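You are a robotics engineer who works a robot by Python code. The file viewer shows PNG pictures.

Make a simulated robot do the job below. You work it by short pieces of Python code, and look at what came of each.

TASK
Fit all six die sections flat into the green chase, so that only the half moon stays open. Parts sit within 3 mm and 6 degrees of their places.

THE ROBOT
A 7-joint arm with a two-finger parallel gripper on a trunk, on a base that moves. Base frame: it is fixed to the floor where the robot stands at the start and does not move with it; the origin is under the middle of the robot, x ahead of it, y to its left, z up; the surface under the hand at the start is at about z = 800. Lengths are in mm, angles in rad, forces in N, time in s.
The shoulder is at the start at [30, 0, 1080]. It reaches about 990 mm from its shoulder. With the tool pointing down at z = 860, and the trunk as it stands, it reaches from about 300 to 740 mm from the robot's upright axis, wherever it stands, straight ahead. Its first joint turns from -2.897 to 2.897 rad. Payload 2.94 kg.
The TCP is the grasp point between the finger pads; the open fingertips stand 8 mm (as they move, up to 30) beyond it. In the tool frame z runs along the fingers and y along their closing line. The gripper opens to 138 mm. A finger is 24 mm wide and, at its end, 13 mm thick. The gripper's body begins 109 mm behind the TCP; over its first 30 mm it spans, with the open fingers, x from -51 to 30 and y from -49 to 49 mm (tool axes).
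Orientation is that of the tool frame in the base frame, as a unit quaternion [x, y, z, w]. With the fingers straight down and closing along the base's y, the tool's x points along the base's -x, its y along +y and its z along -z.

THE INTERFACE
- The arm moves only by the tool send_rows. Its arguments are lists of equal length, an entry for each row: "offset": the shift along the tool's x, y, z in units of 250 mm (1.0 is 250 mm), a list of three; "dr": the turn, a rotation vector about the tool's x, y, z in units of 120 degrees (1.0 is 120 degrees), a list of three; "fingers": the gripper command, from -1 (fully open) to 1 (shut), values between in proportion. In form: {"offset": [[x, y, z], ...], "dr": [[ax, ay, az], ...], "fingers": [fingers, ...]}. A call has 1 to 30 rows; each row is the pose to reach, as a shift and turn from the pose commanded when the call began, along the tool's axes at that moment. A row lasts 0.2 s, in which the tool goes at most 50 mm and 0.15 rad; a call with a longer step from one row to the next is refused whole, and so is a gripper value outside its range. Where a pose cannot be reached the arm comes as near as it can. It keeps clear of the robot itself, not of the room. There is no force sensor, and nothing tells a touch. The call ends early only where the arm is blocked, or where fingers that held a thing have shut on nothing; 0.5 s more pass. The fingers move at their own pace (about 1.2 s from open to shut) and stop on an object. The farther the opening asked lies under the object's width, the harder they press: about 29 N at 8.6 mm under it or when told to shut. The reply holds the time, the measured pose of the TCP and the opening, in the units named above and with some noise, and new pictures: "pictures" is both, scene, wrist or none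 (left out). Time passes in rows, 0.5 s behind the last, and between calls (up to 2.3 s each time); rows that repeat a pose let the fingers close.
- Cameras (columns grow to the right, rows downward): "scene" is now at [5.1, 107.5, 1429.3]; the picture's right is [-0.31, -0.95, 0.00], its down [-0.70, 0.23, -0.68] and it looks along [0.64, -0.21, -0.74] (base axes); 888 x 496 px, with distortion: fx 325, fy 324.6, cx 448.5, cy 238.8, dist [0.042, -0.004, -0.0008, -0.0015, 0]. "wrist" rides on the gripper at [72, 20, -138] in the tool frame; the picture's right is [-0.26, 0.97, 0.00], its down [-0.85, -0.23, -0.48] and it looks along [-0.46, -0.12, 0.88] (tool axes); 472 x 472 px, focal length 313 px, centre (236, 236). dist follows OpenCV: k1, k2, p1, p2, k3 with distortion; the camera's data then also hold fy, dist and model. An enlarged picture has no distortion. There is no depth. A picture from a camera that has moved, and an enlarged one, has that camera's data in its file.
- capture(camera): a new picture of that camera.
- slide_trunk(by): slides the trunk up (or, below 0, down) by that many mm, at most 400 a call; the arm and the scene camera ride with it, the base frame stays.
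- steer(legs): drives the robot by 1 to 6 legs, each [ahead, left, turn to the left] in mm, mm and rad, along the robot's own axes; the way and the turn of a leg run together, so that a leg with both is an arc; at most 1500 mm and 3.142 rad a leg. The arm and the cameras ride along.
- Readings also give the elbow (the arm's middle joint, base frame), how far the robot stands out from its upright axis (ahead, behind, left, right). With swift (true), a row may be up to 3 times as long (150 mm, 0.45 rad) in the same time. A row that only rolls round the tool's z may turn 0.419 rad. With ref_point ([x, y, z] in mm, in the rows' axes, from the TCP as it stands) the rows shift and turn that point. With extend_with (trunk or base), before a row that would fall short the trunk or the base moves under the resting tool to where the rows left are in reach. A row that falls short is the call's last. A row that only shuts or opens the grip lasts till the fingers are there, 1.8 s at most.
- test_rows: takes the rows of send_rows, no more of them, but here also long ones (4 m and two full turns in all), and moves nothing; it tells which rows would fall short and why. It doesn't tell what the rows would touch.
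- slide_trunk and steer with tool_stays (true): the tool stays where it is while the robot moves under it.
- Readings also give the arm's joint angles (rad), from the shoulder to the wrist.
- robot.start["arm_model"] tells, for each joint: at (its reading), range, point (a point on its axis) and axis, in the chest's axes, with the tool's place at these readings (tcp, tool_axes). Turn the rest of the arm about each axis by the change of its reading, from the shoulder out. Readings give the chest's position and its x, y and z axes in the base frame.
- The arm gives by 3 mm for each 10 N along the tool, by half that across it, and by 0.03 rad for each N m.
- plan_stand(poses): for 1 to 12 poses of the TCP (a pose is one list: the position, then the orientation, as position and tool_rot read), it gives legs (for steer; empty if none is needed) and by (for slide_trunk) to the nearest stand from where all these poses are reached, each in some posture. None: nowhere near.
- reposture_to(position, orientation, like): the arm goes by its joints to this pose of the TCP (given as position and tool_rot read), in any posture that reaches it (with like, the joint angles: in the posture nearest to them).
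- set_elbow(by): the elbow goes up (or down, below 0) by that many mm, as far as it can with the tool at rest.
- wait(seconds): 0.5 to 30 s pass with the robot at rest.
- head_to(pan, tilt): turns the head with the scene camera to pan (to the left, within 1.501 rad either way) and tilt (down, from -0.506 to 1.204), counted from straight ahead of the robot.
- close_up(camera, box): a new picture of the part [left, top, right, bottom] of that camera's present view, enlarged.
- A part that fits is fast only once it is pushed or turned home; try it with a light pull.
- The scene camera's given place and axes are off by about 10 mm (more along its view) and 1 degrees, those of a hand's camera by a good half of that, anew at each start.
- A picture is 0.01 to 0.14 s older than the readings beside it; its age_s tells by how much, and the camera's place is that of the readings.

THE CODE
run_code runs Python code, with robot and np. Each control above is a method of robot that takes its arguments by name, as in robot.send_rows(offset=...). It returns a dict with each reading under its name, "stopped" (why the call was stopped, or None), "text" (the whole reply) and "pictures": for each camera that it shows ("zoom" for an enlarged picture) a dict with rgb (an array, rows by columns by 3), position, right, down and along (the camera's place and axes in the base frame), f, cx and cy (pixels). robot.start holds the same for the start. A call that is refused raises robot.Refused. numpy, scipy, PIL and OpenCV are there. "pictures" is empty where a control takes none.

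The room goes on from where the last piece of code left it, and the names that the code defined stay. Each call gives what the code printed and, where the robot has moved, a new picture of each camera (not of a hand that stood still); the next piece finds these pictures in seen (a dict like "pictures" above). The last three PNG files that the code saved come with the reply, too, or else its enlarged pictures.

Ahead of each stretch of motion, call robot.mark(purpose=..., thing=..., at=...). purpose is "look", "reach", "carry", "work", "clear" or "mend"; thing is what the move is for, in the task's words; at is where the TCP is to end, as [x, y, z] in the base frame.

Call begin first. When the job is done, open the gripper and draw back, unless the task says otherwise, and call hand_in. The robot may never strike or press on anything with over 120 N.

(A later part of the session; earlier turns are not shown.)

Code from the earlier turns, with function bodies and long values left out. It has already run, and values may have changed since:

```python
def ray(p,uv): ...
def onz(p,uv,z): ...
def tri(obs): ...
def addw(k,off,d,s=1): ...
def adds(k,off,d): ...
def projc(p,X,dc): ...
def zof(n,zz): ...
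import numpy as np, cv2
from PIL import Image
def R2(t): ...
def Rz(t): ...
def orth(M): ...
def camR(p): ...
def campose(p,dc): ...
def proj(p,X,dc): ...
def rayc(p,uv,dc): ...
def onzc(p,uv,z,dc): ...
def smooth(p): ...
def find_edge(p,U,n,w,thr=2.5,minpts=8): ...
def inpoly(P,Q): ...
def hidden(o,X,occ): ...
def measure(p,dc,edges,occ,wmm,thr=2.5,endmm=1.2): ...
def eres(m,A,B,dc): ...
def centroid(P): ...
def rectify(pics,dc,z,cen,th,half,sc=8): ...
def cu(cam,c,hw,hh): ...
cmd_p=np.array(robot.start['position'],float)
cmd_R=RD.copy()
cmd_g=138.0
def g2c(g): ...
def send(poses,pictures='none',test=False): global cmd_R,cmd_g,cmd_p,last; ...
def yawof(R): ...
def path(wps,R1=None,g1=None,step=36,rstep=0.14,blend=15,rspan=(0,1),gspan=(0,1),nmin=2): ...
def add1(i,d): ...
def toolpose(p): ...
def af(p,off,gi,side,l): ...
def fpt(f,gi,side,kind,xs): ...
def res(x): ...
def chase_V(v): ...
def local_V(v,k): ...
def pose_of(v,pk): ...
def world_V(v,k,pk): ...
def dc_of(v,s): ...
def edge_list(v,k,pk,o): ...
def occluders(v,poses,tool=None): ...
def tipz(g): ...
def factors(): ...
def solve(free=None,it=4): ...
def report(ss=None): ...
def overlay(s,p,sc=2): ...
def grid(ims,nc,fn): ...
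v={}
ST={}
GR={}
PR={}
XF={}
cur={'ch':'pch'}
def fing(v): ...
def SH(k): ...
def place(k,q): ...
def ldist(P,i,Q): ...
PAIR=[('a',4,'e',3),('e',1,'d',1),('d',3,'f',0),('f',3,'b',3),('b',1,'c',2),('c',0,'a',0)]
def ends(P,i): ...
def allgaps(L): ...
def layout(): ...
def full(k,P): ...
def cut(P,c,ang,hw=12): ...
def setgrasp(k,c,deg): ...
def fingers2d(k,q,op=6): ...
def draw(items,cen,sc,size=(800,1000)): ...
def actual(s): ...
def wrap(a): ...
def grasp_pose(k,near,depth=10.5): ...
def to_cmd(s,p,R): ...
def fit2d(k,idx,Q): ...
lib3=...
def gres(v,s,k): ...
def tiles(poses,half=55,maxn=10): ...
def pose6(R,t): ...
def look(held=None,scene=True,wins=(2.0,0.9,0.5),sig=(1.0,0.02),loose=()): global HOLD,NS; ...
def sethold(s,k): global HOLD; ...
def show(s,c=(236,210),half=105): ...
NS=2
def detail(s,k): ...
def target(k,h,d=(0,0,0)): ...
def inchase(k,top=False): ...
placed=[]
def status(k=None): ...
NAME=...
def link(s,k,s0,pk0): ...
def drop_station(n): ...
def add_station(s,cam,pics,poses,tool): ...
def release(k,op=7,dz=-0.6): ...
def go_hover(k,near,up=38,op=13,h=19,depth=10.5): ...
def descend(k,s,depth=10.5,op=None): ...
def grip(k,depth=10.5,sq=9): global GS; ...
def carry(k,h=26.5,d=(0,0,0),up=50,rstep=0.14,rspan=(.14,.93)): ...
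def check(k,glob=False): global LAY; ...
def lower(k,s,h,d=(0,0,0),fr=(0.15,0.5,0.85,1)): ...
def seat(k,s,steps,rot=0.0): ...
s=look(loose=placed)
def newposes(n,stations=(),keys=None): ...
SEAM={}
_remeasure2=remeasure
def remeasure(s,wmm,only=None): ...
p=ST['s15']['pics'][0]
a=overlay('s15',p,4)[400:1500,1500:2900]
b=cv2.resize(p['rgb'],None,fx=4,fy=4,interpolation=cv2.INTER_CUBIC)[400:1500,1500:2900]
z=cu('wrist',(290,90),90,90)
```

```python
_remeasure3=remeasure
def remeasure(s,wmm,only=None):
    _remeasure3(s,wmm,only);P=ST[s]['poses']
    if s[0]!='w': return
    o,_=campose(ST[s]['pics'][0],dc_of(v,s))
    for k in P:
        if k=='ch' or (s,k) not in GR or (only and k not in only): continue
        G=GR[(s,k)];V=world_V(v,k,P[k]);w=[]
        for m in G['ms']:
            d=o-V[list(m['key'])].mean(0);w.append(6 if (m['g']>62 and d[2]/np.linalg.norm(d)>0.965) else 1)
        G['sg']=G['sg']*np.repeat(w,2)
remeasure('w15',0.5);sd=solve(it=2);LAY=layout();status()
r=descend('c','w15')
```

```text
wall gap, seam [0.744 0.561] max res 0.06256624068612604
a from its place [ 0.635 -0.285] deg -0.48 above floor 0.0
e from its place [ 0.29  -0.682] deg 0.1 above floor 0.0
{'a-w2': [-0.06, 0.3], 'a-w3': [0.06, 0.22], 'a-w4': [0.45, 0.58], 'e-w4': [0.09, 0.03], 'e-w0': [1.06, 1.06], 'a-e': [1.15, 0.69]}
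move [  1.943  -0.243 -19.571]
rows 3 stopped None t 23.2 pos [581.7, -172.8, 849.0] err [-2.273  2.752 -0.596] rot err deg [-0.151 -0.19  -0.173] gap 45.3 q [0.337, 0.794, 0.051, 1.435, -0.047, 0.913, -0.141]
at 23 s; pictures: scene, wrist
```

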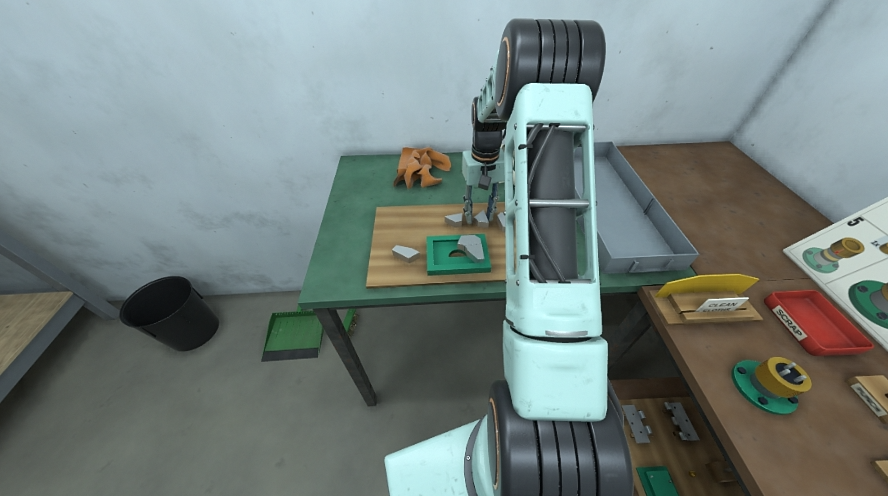

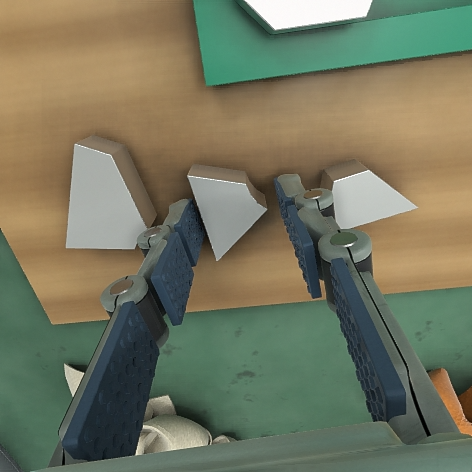

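```python
s=grip('c')
```

```text
w16 ch:10/0.07/0.16 a:6/0.13/0.23 b:10/0.02/0.12 c:6/0.01/0.07 d:8/0.04/0.14
s16 ch:13/0.04/0.14 a:10/0.07/0.21 b:5/0.09/0.37 c:7/0.09/0.16 d:12/0.08/0.20 e:8/0.06/0.78 f:8/0.04/0.09
w16 tool [ 582.247 -172.298  849.714] off cmd [-1.727  3.254  0.118] rot off [-0.129 -0.214 -0.083] st [-0.686  0.291 -0.759] [-0.04   0.035 -0.022]
grasp error in tool axes [ 0.407 -1.377 -0.402] 0.30346543887689326
rows 1 stopped None t 24.0 pos [581.7, -173.0, 849.0] err [-2.273  2.552 -0.596] rot err deg [-0.151 -0.19  -0.173] gap 35.1 q [0.335, 0.794, 0.051, 1.435, -0.047, 0.913, -0.141]
w17 ch:10/0.09/0.18 a:7/0.12/0.19 b:9/0.02/0.12 c:6/0.03/0.07 d:9/0.04/0.29
s17 ch:13/0.04/0.13 a:10/0.06/0.21 b:4/0.08/0.14 c:7/0.07/0.19 d:12/0.08/0.17 e:8/0.05/0.77 f:8/0.05/0.09
w17 tool [ 582.24  -172.575  849.675] off cmd [-1.733  2.977  0.078] rot off [-0.214 -0.243 -0.105] st [-0.625  0.292 -0.737] [-0.053  0.008 -0.022]
shift by gripping [0.215 1.011] -0.2178802904044273
at 24 s; pictures: scene, wrist, ov.png
```

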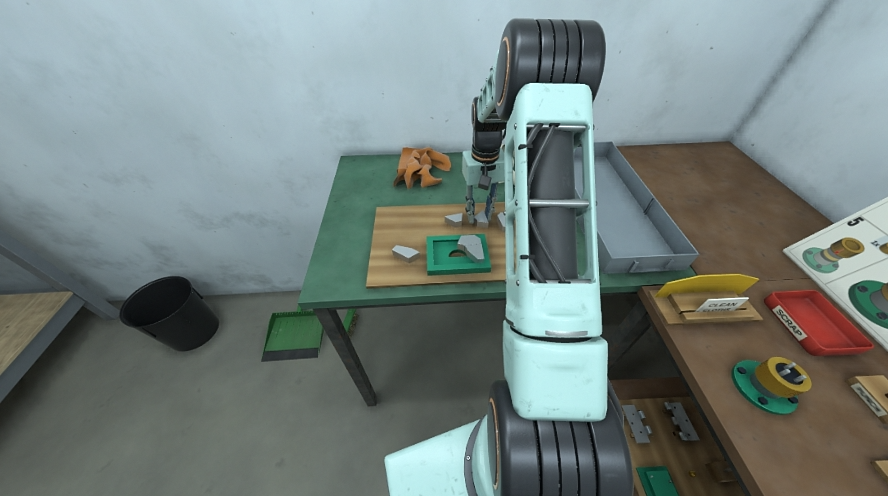

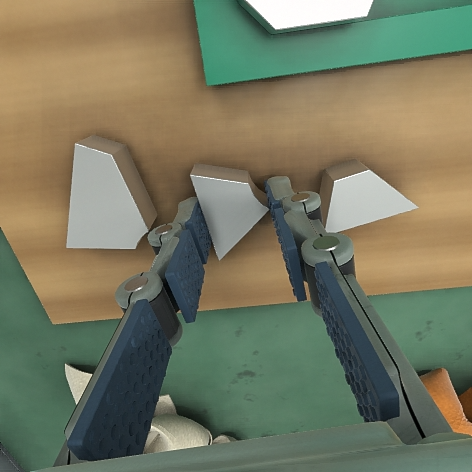

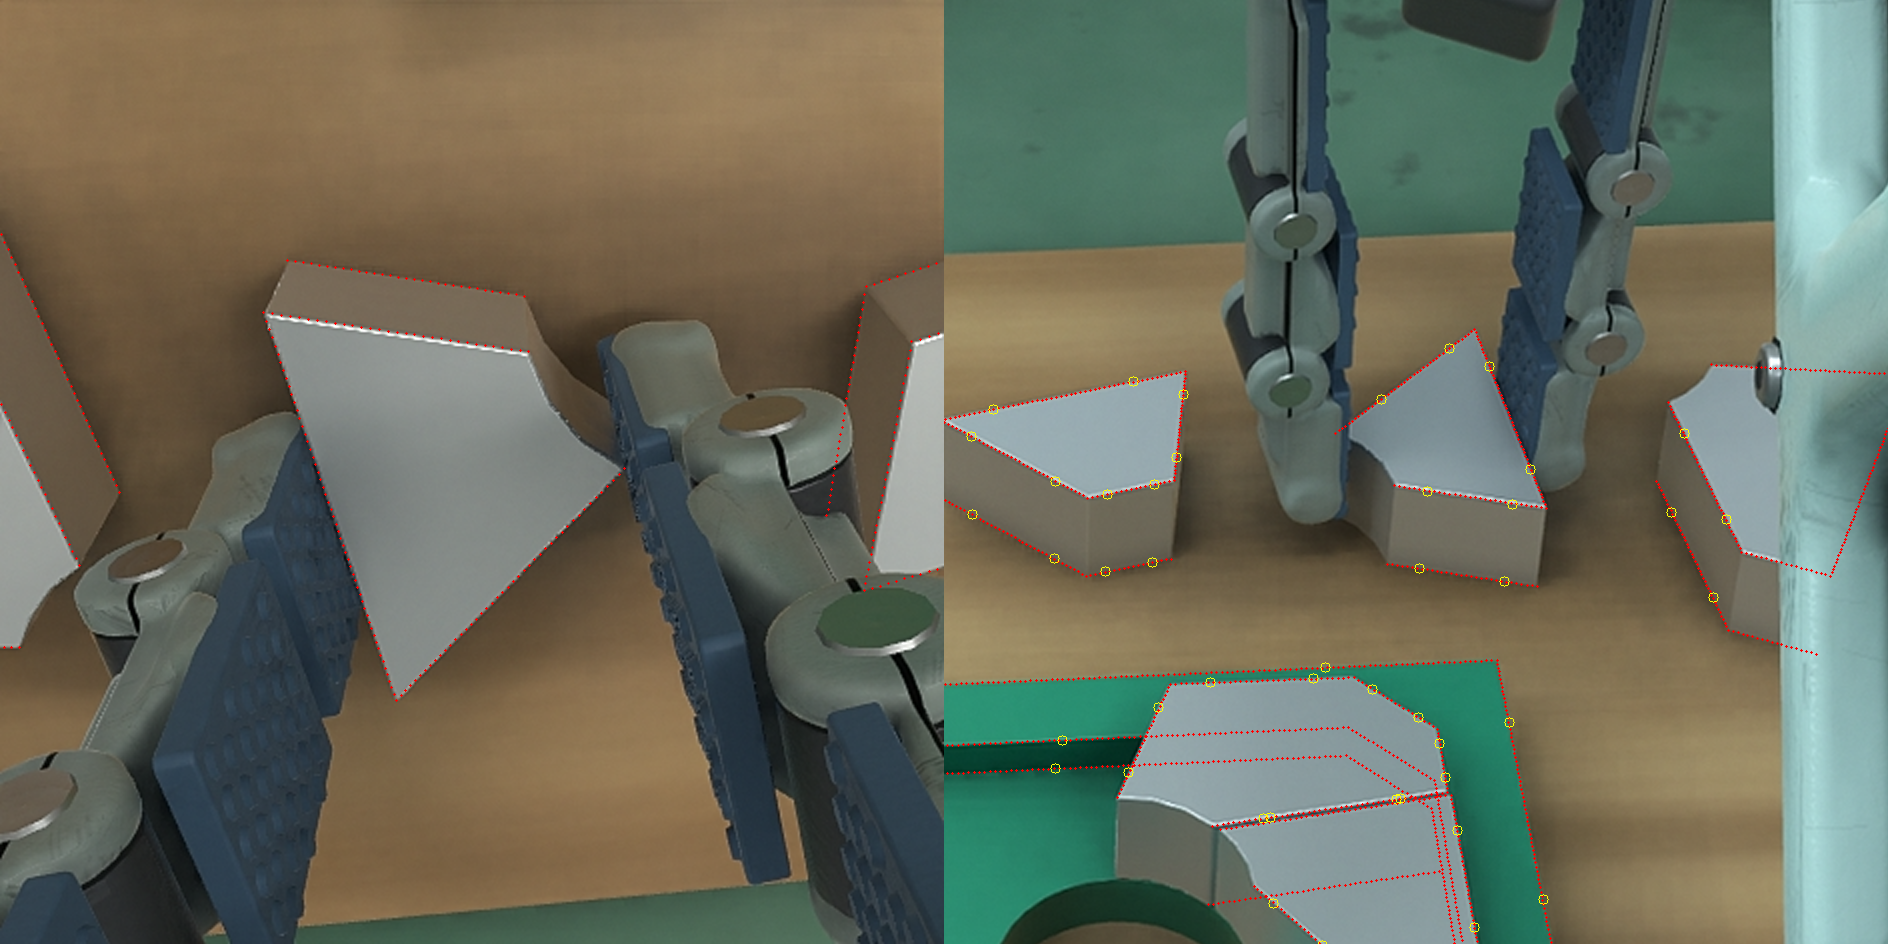

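```python
OFF=np.array([-0.7,2.0,0.])
r=carry('c',h=11.5,d=(-1.8,4,0),rspan=(.14,.8))
```

```text
yaw 75.08040675412647 14 every row is in reach
rows 14 stopped None t 27.3 pos [510.0, -61.7, 873.3] err [-0.397  1.16   0.291] rot err deg [0.005 0.022 0.127] gap 35.1 q [0.435, 0.574, 0.389, 1.824, -0.286, 0.798, -1.211]
at 27 s; pictures: scene, wrist
```

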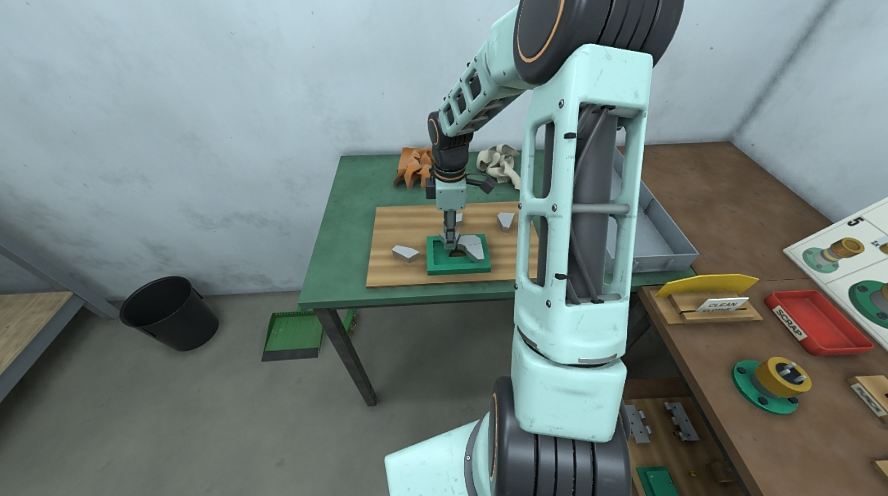

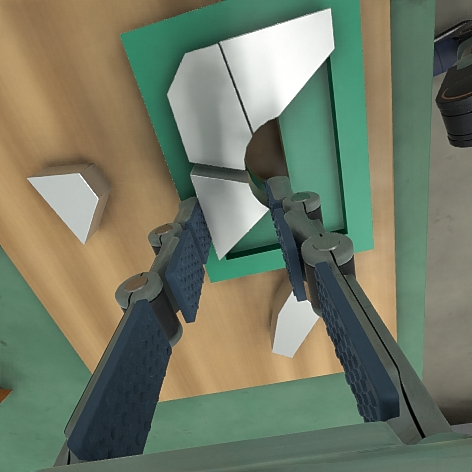

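```python
def check(k,glob=False):
    global LAY
    newposes(NS+1);s=look(k,sig=(0.6,0.004),loose=placed+['ch']);link(s,k,*GS)
    if glob:
        sd=solve(it=2);report([s]);LAY=layout();sethold(s,k);print('off',actual(s)[0]-cmd_p)
    print('chase shift',v[cur['ch']]-v['pch']);status();status(k);show(s,half=130);return s
s=check('c',True)
```

```text
w18 ch:22/0.04/0.19 a:10/0.07/0.33 c:7/0.08/0.13 d:7/0.03/0.06 e:7/0.15/0.29 f:11/0.03/0.10
s18 ch:8/0.05/0.10 a:5/0.03/0.12 b:5/0.03/0.17 c:5/0.08/0.19 d:2/0.06/0.09 e:5/0.10/0.71 f:6/0.04/0.07
w18 tool [510.98  -62.598 873.203] off cmd [0.583 0.261 0.194] rot off [0.074 0.075 0.093] st [-0.451 -0.509  0.541] [-0.075 -0.009 -0.018]
 held [514.473 -66.236 832.746] tilt,yaw [ 0.129  0.085 82.217] sd [0.129 0.123 0.164] [0.202 0.217 0.19 ] | change in hand [ 0.065 -0.002  0.126] [-0.024 -0.05  -0.022]
w18 ch:22/0.03/0.18 a:10/0.05/0.29 c:7/0.07/0.11 d:7/0.02/0.06 e:7/0.13/0.31 f:11/0.02/0.09
wall gap, seam [0.712 0.597] max res 0.047078491170414294
off [0.522 0.474 0.122]
chase shift [ 0.015 -0.001 -0.   ]
a from its place [ 0.626 -0.127] deg -0.24 above floor 0.0
e from its place [ 0.453 -0.339] deg 0.1 above floor 0.0
{'a-w2': [0.02, 0.19], 'a-w3': [0.15, 0.21], 'a-w4': [0.6, 0.66], 'e-w4': [0.4, 0.34], 'e-w0': [1.18, 1.18], 'a-e': [0.93, 0.63]}
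c from its place [-0.146  2.651] deg 0.13 above floor 11.46
{'c-w2': [0.94, 0.8], 'c-a': [2.77, 2.92]}
at 27 s; pictures: ov.png
```

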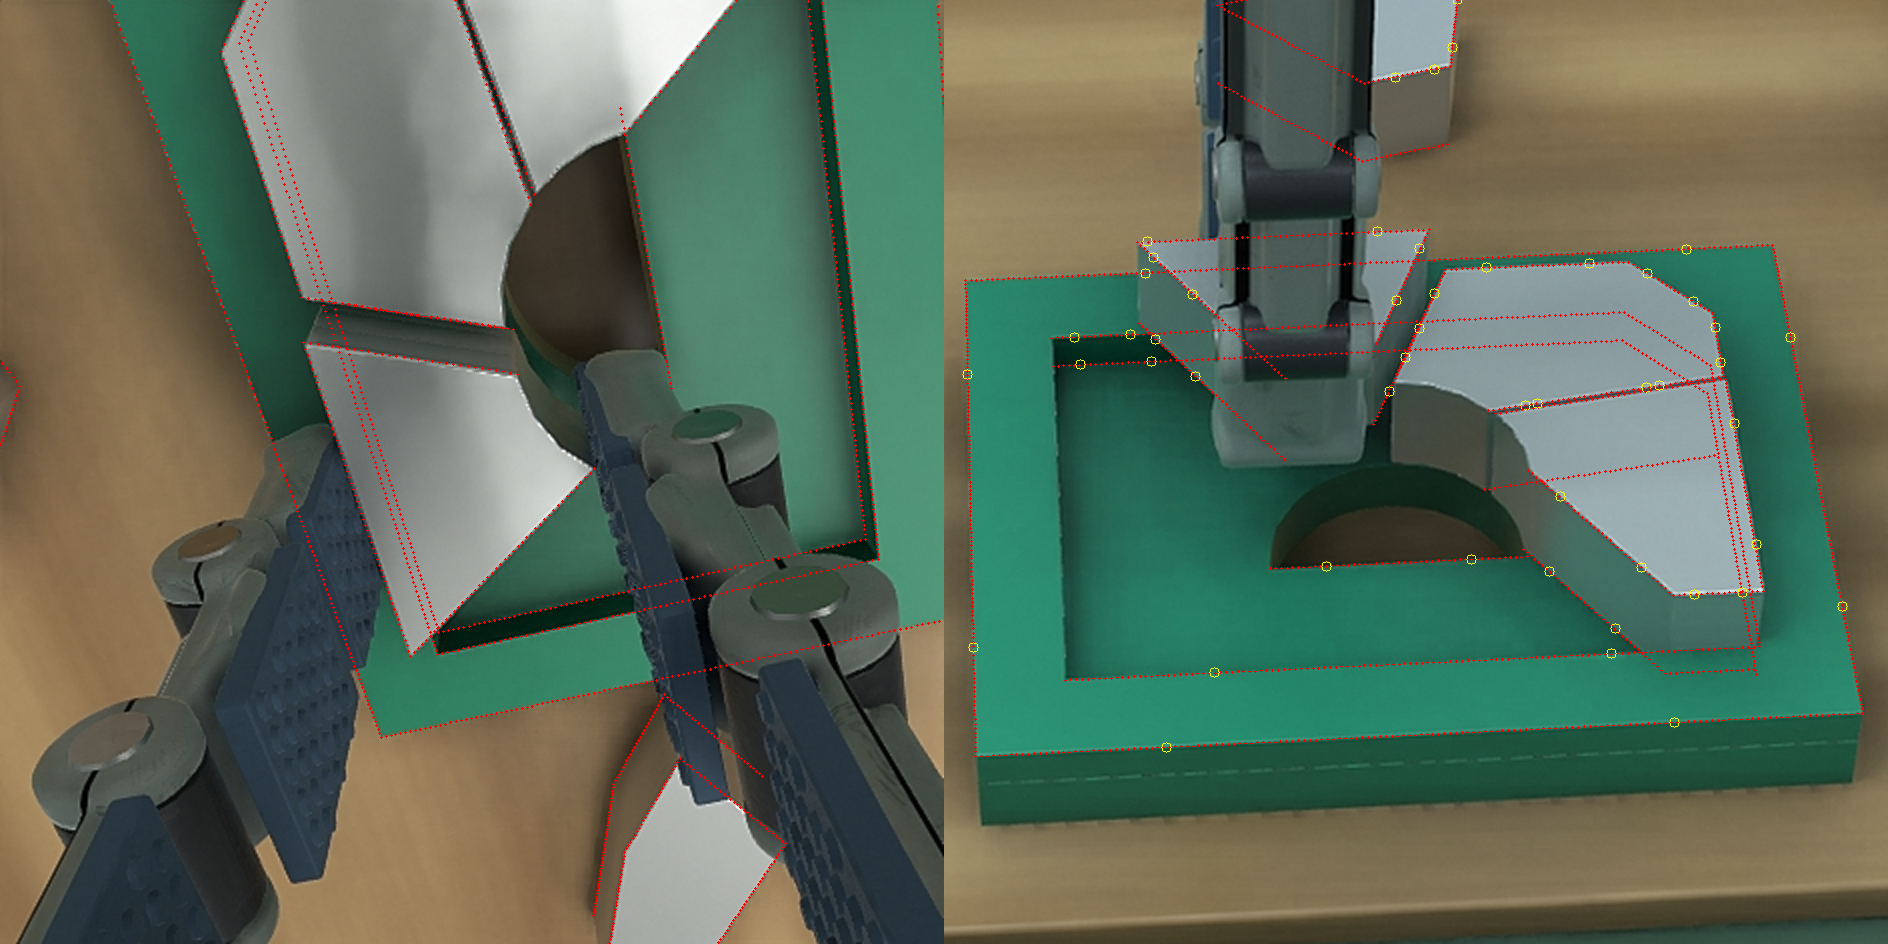

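```python
d=(0.2,-0.2,0)
r=seat('c',s,[(8,1,(-0.5,2.2,0)),(4.5,1,(-0.5,1.4,0)),(1.5,1,d),(0.1,1,d)])
```

```text
move [ -0.392  -2.845 -11.361] [-0. -0. -0.]
rows 4 stopped None t 28.3 pos [510.8, -64.6, 861.7] err [0.795 1.105 0.052] rot err deg [0.096 0.092 0.127] gap 35.1 q [0.433, 0.593, 0.38, 1.829, -0.297, 0.773, -1.208]
at 28 s; pictures: scene, wrist
```

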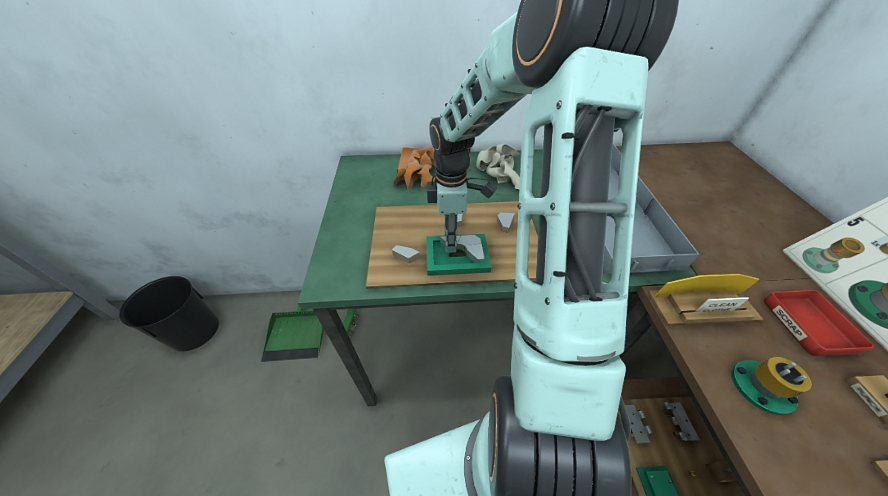

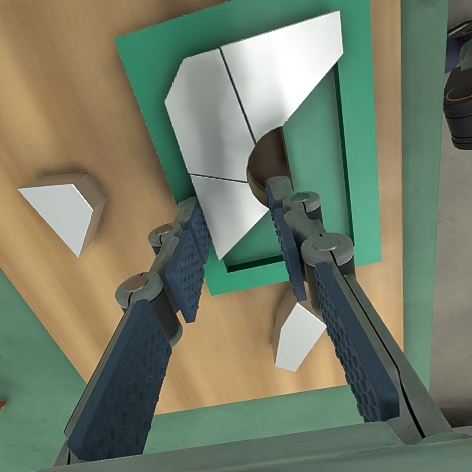

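```python
s=check('c')
```

```text
w19 ch:24/0.03/0.14 a:10/0.06/0.26 c:5/0.04/0.06 d:7/0.03/0.09 e:7/0.10/0.26 f:11/0.02/0.13
s19 ch:8/0.05/0.09 a:5/0.04/0.11 b:5/0.06/0.20 c:4/0.08/0.73 d:2/0.05/0.06 e:5/0.09/0.62 f:6/0.04/0.09
w19 tool [510.654 -64.856 861.71 ] off cmd [0.649 0.849 0.062] rot off [0.083 0.164 0.07 ] st [ 0.753 -0.985  1.014] [-0.044  0.093  0.05 ]
 held [514.124 -68.647 821.629] tilt,yaw [ 0.154 -0.083 82.282] sd [0.149 0.14  0.167] [0.208 0.218 0.192] | change in hand [ 0.099 -0.019 -0.288] [ 0.177  0.007 -0.037]
chase shift [ 0.048 -0.016 -0.   ]
a from its place [ 0.667 -0.124] deg -0.16 above floor 0.0
e from its place [ 0.514 -0.469] deg -0.17 above floor 0.0
{'a-w2': [0.01, 0.13], 'a-w3': [0.13, 0.16], 'a-w4': [0.6, 0.65], 'e-w4': [0.17, 0.34], 'e-w0': [1.17, 1.24], 'a-e': [0.8, 0.76]}
c from its place [0.159 0.091] deg 0.13 above floor 0.32
{'c-w2': [0.63, 0.49], 'c-a': [0.55, 0.65]}
at 28 s; pictures: ov.png
```

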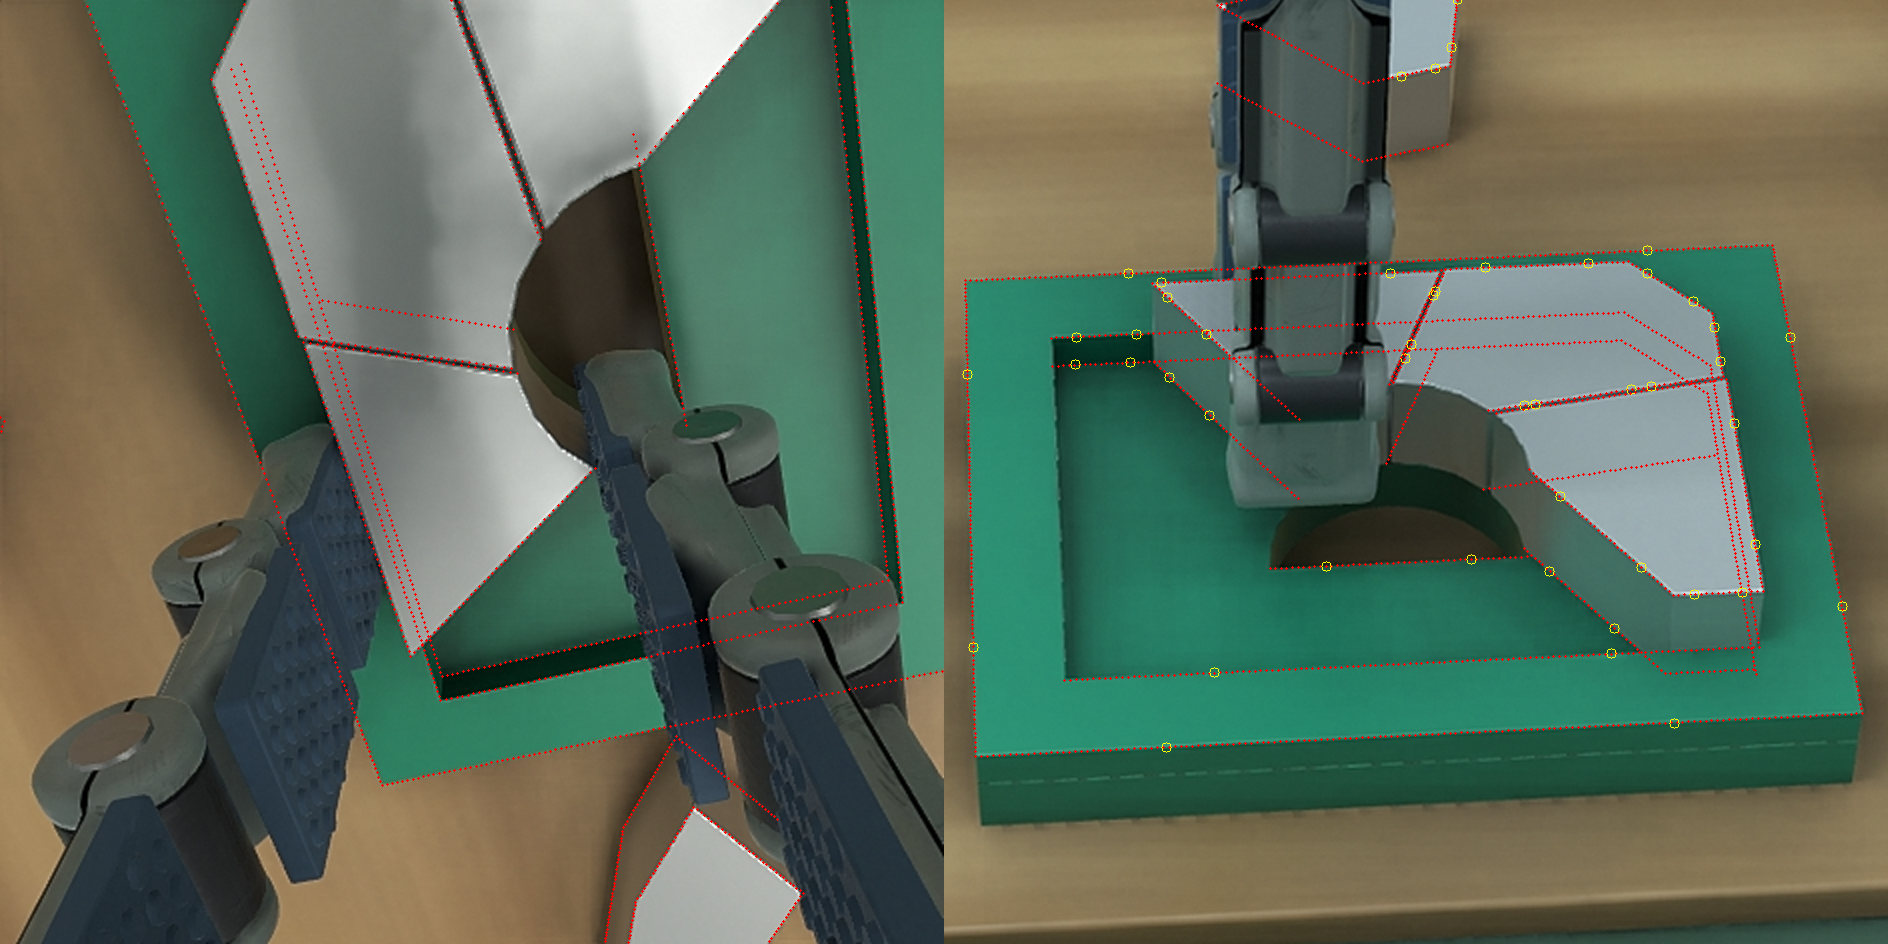

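```python
setgrasp('b',(10,37.5),8.5)
release('c')
OFF=np.array([-0.6,1.5,0.1])
r=go_hover('b',60,op=13)
```

```text
b centre [12.972 37.944] width 57.4 contacts 12.0 12.0 com [-3.4  5.6]
rows 2 stopped None t 28.9 pos [510.8, -65.6, 859.1] err [ 0.795  0.105 -1.948] rot err deg [0.005 0.022 0.127] gap 41.6 q [0.433, 0.595, 0.379, 1.831, -0.297, 0.77, -1.21]
yaw 58.32575263933791 7 every row is in reach
rows 7 stopped None t 30.7 pos [553.6, -232.5, 866.7] err [ 0.052  0.212 -0.876] rot err deg [-0.112  0.2    0.184] gap 70.7 q [0.599, 0.773, 0.278, 1.454, -0.241, 0.949, -1.274]
at 31 s; pictures: scene, wrist
```

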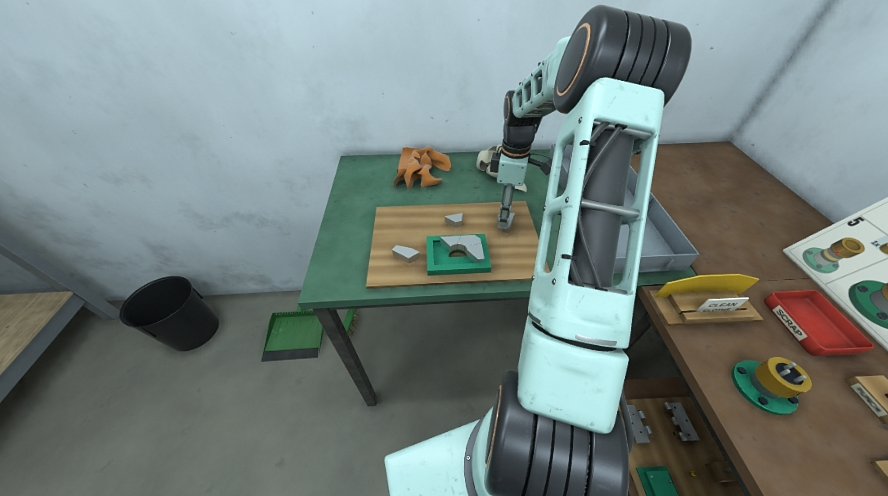

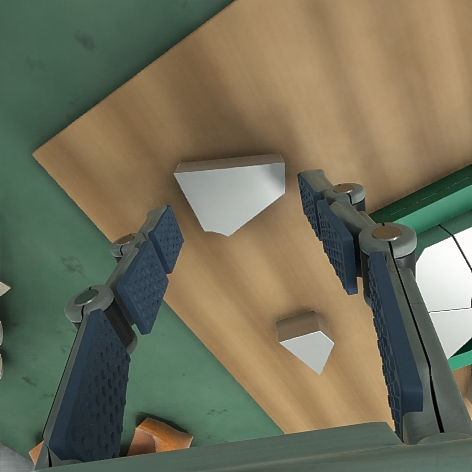

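```python
def hoverlook():
    global LAY
    newposes(NS+1);s=look(loose=placed+['ch']);sd=solve(it=2);report([s]);LAY=layout();status();show(s);return s
s=hoverlook();setgrasp('b',(10,37.5),8.5)
r=descend('b',s)
```

```text
w20 ch:5/0.07/0.13 a:6/0.12/0.47 b:8/0.05/0.32 c:2/0.04/0.24 d:6/0.06/0.13 e:4/0.11/0.13 f:1/0.09/0.10
s20 ch:10/0.04/0.17 a:10/0.07/0.25 b:6/0.05/0.09 c:6/0.20/0.66 d:12/0.10/0.25 e:7/0.11/0.63 f:6/0.01/0.08
w20 tool [ 553.748 -231.905  865.428] off cmd [ 0.199  0.807 -2.148] rot off [-0.075  0.09   0.115] st [0.886 0.798 0.792] [-0.068  0.032 -0.049]
w20 ch:5/0.07/0.13 a:6/0.10/0.44 b:8/0.05/0.28 c:2/0.06/0.10 d:6/0.06/0.13 e:4/0.09/0.11 f:1/0.07/0.08
wall gap, seam [0.691 0.629] max res 0.052397843283363055
a from its place [0.671 0.075] deg -0.2 above floor -0.0
e from its place [ 0.472 -0.365] deg 0.02 above floor -0.0
c from its place [-1.715 -0.843] deg 0.15 above floor -0.0
{'a-w2': [-0.03, 0.11], 'a-w3': [0.24, 0.28], 'a-w4': [0.78, 0.83], 'e-w4': [0.32, 0.34], 'e-w0': [1.16, 1.17], 'c-w2': [2.49, 2.33], 'a-e': [0.97, 0.76], 'c-a': [-1.23, -1.08]}
b centre [13.009 37.95 ] width 57.4 contacts 11.9 12.0 com [-3.4  5.7]
move [ -0.666   0.863 -16.88 ]
rows 3 stopped None t 31.6 pos [553.1, -229.9, 850.8] err [0.217 1.949 0.104] rot err deg [ 0.067  0.051 -0.128] gap 70.2 q [0.595, 0.794, 0.272, 1.468, -0.243, 0.916, -1.267]
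at 32 s; pictures: scene, wrist, ov.png
```

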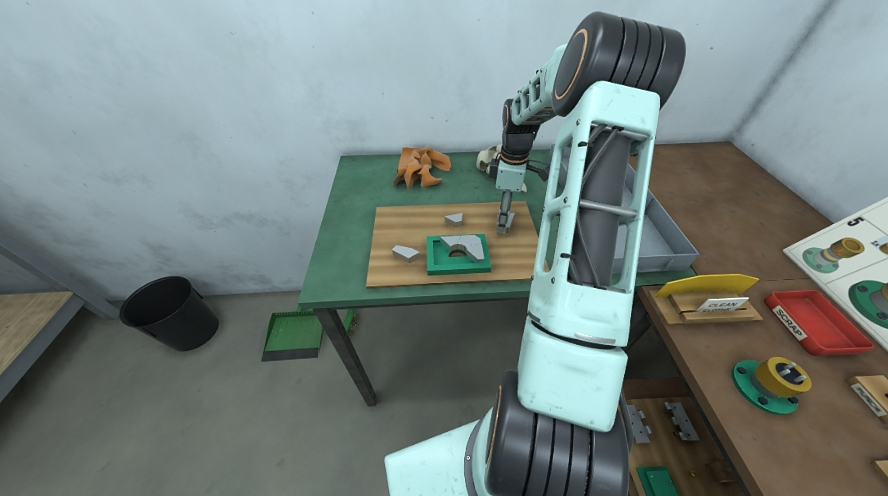

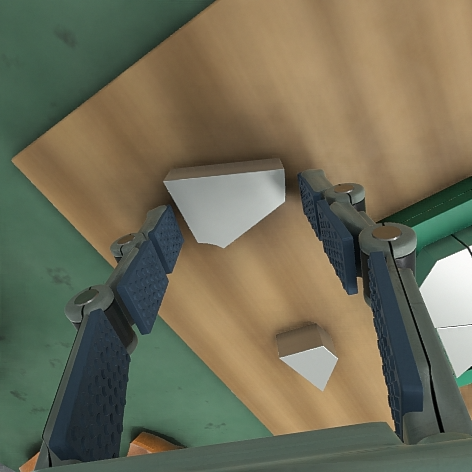

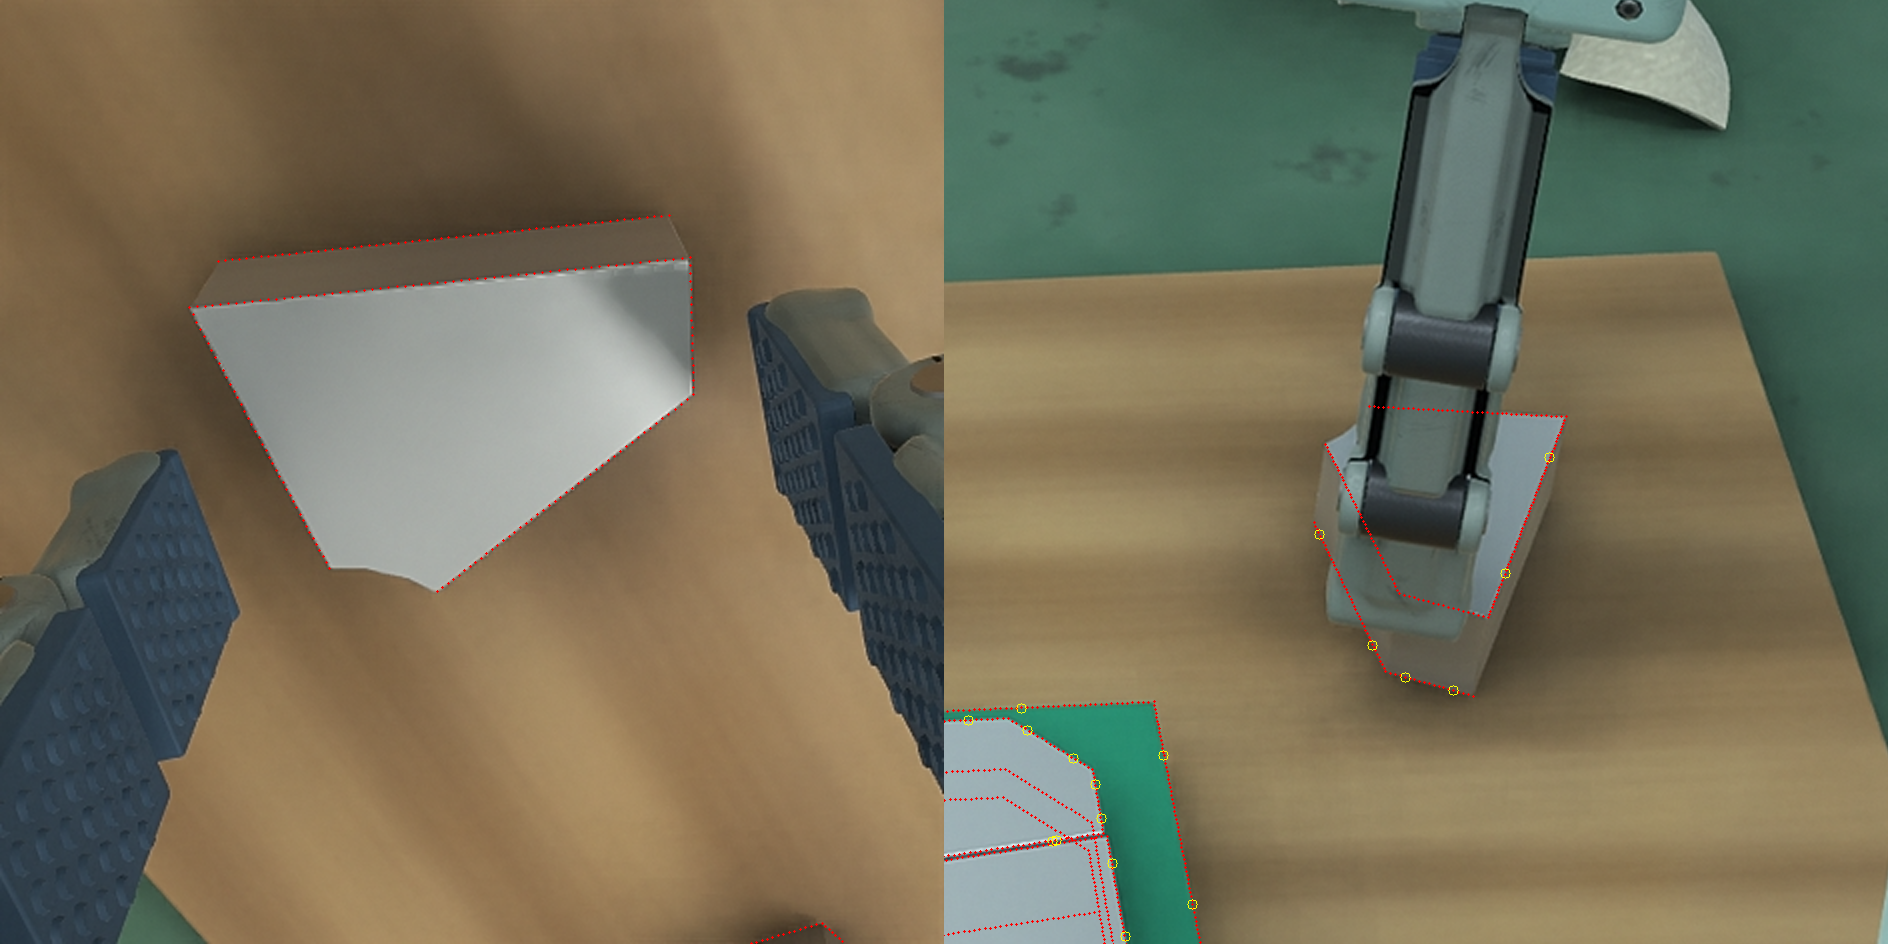

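```python
detail('w20','c');detail('s20','c')
def scene_pair(q,fn='g1.png'):
    p=ST[q]['pics'][0];a=overlay(q,p,2)[200:860,400:1400];b=cv2.resize(p['rgb'],None,fx=2,fy=2,interpolation=cv2.INTER_CUBIC)[200:860,400:1400]
    Image.fromarray(np.hstack([a,b])).save(fn)
scene_pair('s20')
v[cur['c']]=v['h19c'][[0,1,5]].copy();v['in19c']=v[cur['c']].copy();PR['in19c']=(v['in19c'].copy(),np.array([.2,.2,.005]))
for q in('w20','s20'): remeasure(q,0.6)
sd=solve(it=2);LAY=layout();status();detail('w20','c');detail('s20','c');scene_pair('s20','g2.png')
```

```text
w20 c (2, 3) [0.059 0.056] 35 116 0.0
w20 c (3, 0) [ 0.055 -0.102] 27 60 0.9
s20 c (0, 1) [-0.842 -0.828] 15 68 0.5
s20 c (2, 3) [-0.085 -0.127] 25 61 0.5
s20 c (6, 7) [-0.109 -0.139] 23 21 0.0
s20 c (0, 1) [-0.842 -0.84 ] 15 67 0.5
s20 c (2, 3) [-0.063 -0.13 ] 25 62 0.5
s20 c (6, 7) [-0.084 -0.121] 23 21 0.0
wall gap, seam [0.694 0.627] max res 0.050953569056016224
a from its place [0.677 0.073] deg -0.19 above floor 0.0
e from its place [ 0.444 -0.378] deg 0.02 above floor 0.0
c from its place [-0.052  0.266] deg 0.16 above floor 0.0
{'a-w2': [-0.02, 0.1], 'a-w3': [0.24, 0.27], 'a-w4': [0.78, 0.83], 'e-w4': [0.31, 0.33], 'e-w0': [1.13, 1.14], 'c-w2': [0.83, 0.67], 'a-e': [1.0, 0.8], 'c-a': [0.44, 0.59]}
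w20 c (0, 1) [0.016 0.015] 43 67 0.9
w20 c (0, 1) [0.021 0.012] 44 71 0.9
w20 c (2, 3) [0.074 0.074] 37 115 0.0
s20 c (0, 1) [0.774 0.754] 11 68 0.5
s20 c (2, 3) [-0.033 -0.086] 25 60 0.5
s20 c (6, 7) [-0.081 -0.098] 24 21 0.0
s20 c (3, 0) [ 0.056 -0.005] 36 59 0.0
s20 c (0, 1) [0.782 0.754] 11 67 0.5
s20 c (2, 3) [-0.016 -0.087] 24 61 0.5
s20 c (6, 7) [-0.055 -0.082] 24 21 0.0
s20 c (3, 0) [ 0.045 -0.005] 36 60 0.0
at 32 s; pictures: g1.png, g2.png
```

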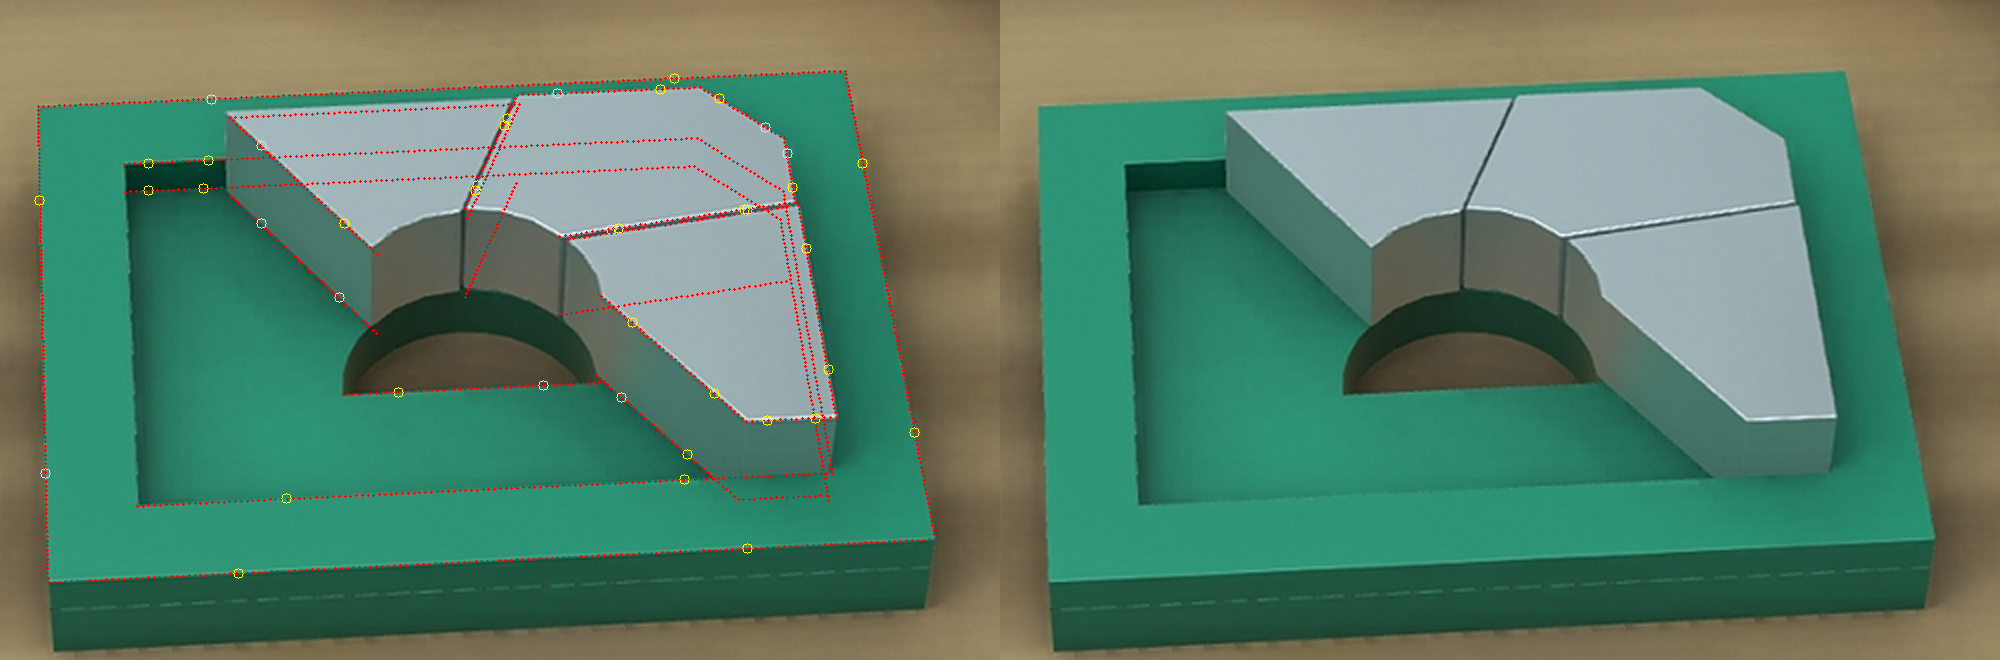

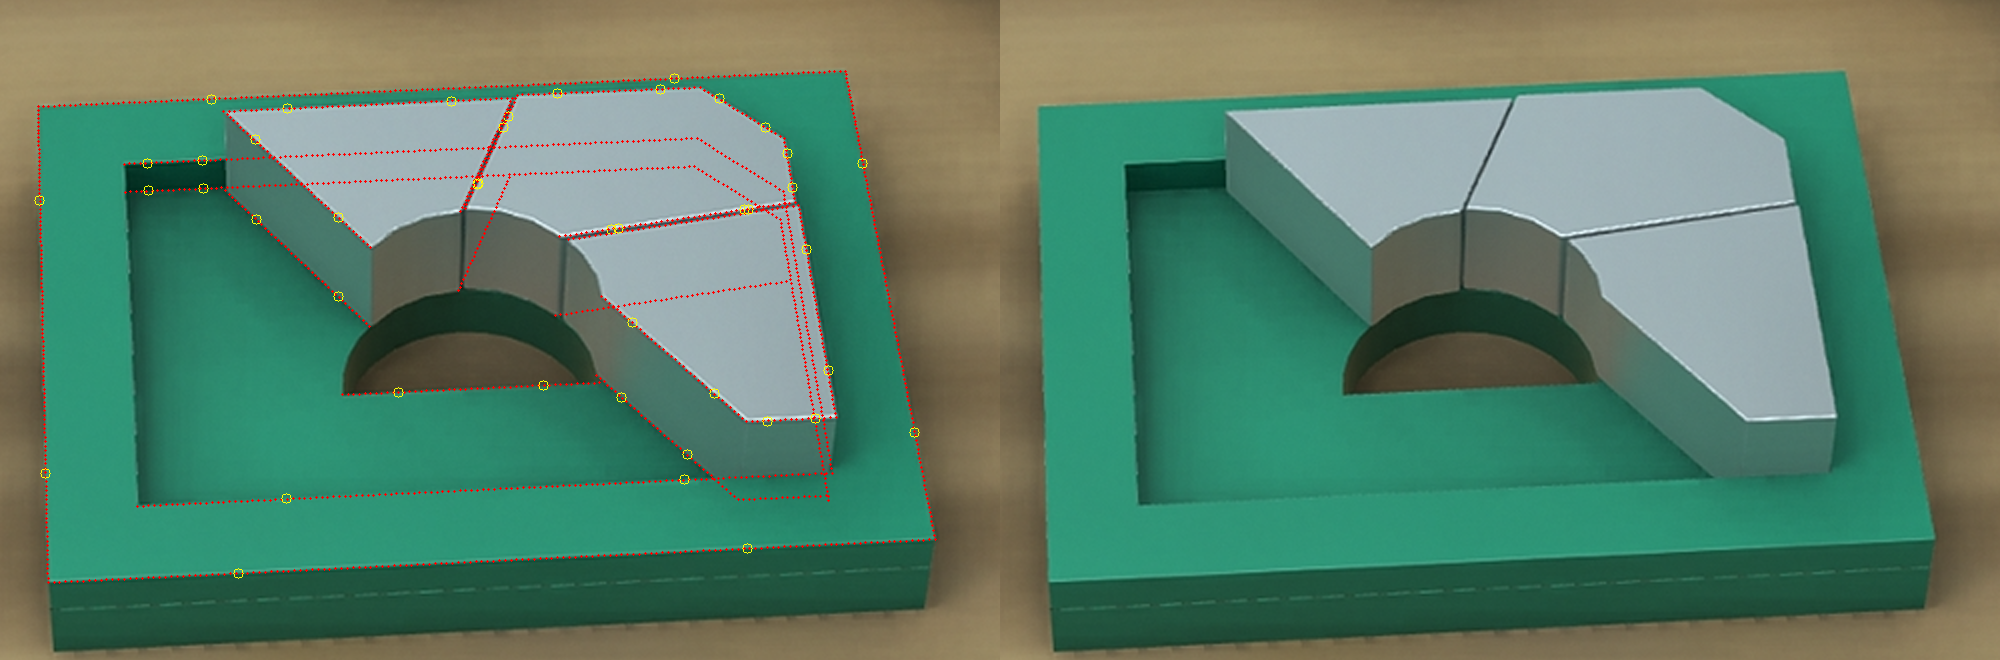

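```python
src=lib3[lib3.index('def look('):lib3.index('def sethold')].replace("sd=solve(free,3)","sd=solve([b for b in free if w<1.2 or not b.startswith(('in','pch'))],3)")
exec(src)
def release(k,op=7,dz=-0.5):
    robot.mark(purpose='clear',thing=NAME[k],at=(cmd_p+[0,0,dz]).round(1).tolist())
    send([(cmd_p+[0,0,dz],cmd_R,cmd_g),(cmd_p+[0,0,dz],cmd_R,last['finger_gap']+op)] if dz else [(cmd_p,cmd_R,last['finger_gap']+op)])
    q=pose6(*pose_of(v,cur[k]));pk='in%d'%NS+k;v[pk]=q[[0,1,5]];cur[k]=pk;placed.append(k);PR[pk]=(v[pk].copy(),np.array([.2,.2,.005]))
s=grip('b')
```

```text
w21 ch:4/0.10/0.13 a:6/0.25/0.48 b:8/0.05/0.11 c:4/0.03/0.07 d:6/0.06/0.11
s21 ch:11/0.05/0.15 a:10/0.07/0.25 b:2/0.02/0.05 c:8/0.09/0.78 d:12/0.09/0.23 e:8/0.08/0.70 f:6/0.02/0.08
w21 tool [ 553.078 -230.192  849.939] off cmd [ 0.196  1.657 -0.757] rot off [0.01  0.166 0.05 ] st [-0.293 -0.375  0.345] [-0.016  0.003 -0.116]
grasp error in tool axes [ 1.008 -0.661  1.279] 0.06278270998067163
rows 1 stopped None t 32.4 pos [553.1, -230.2, 851.0] err [0.217 1.649 0.304] rot err deg [-0.033 -0.004 -0.028] gap 57.3 q [0.595, 0.792, 0.272, 1.468, -0.243, 0.915, -1.265]
w22 ch:10/0.08/0.18 a:7/0.14/0.47 b:11/0.04/0.12 c:4/0.02/0.14 d:6/0.04/0.09
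s22 ch:11/0.05/0.14 a:10/0.05/0.27 b:2/0.09/0.15 c:8/0.09/0.80 d:12/0.09/0.20 e:8/0.11/0.69 f:6/0.03/0.10
w22 tool [ 552.934 -230.527  850.154] off cmd [ 0.051  1.322 -0.543] rot off [-0.02   0.089 -0.02 ] st [-0.162 -0.637  0.24 ] [-0.031 -0.018 -0.074]
shift by gripping [-0.631  0.267] -0.17130861382128518
at 32 s; pictures: scene, wrist, ov.png
```

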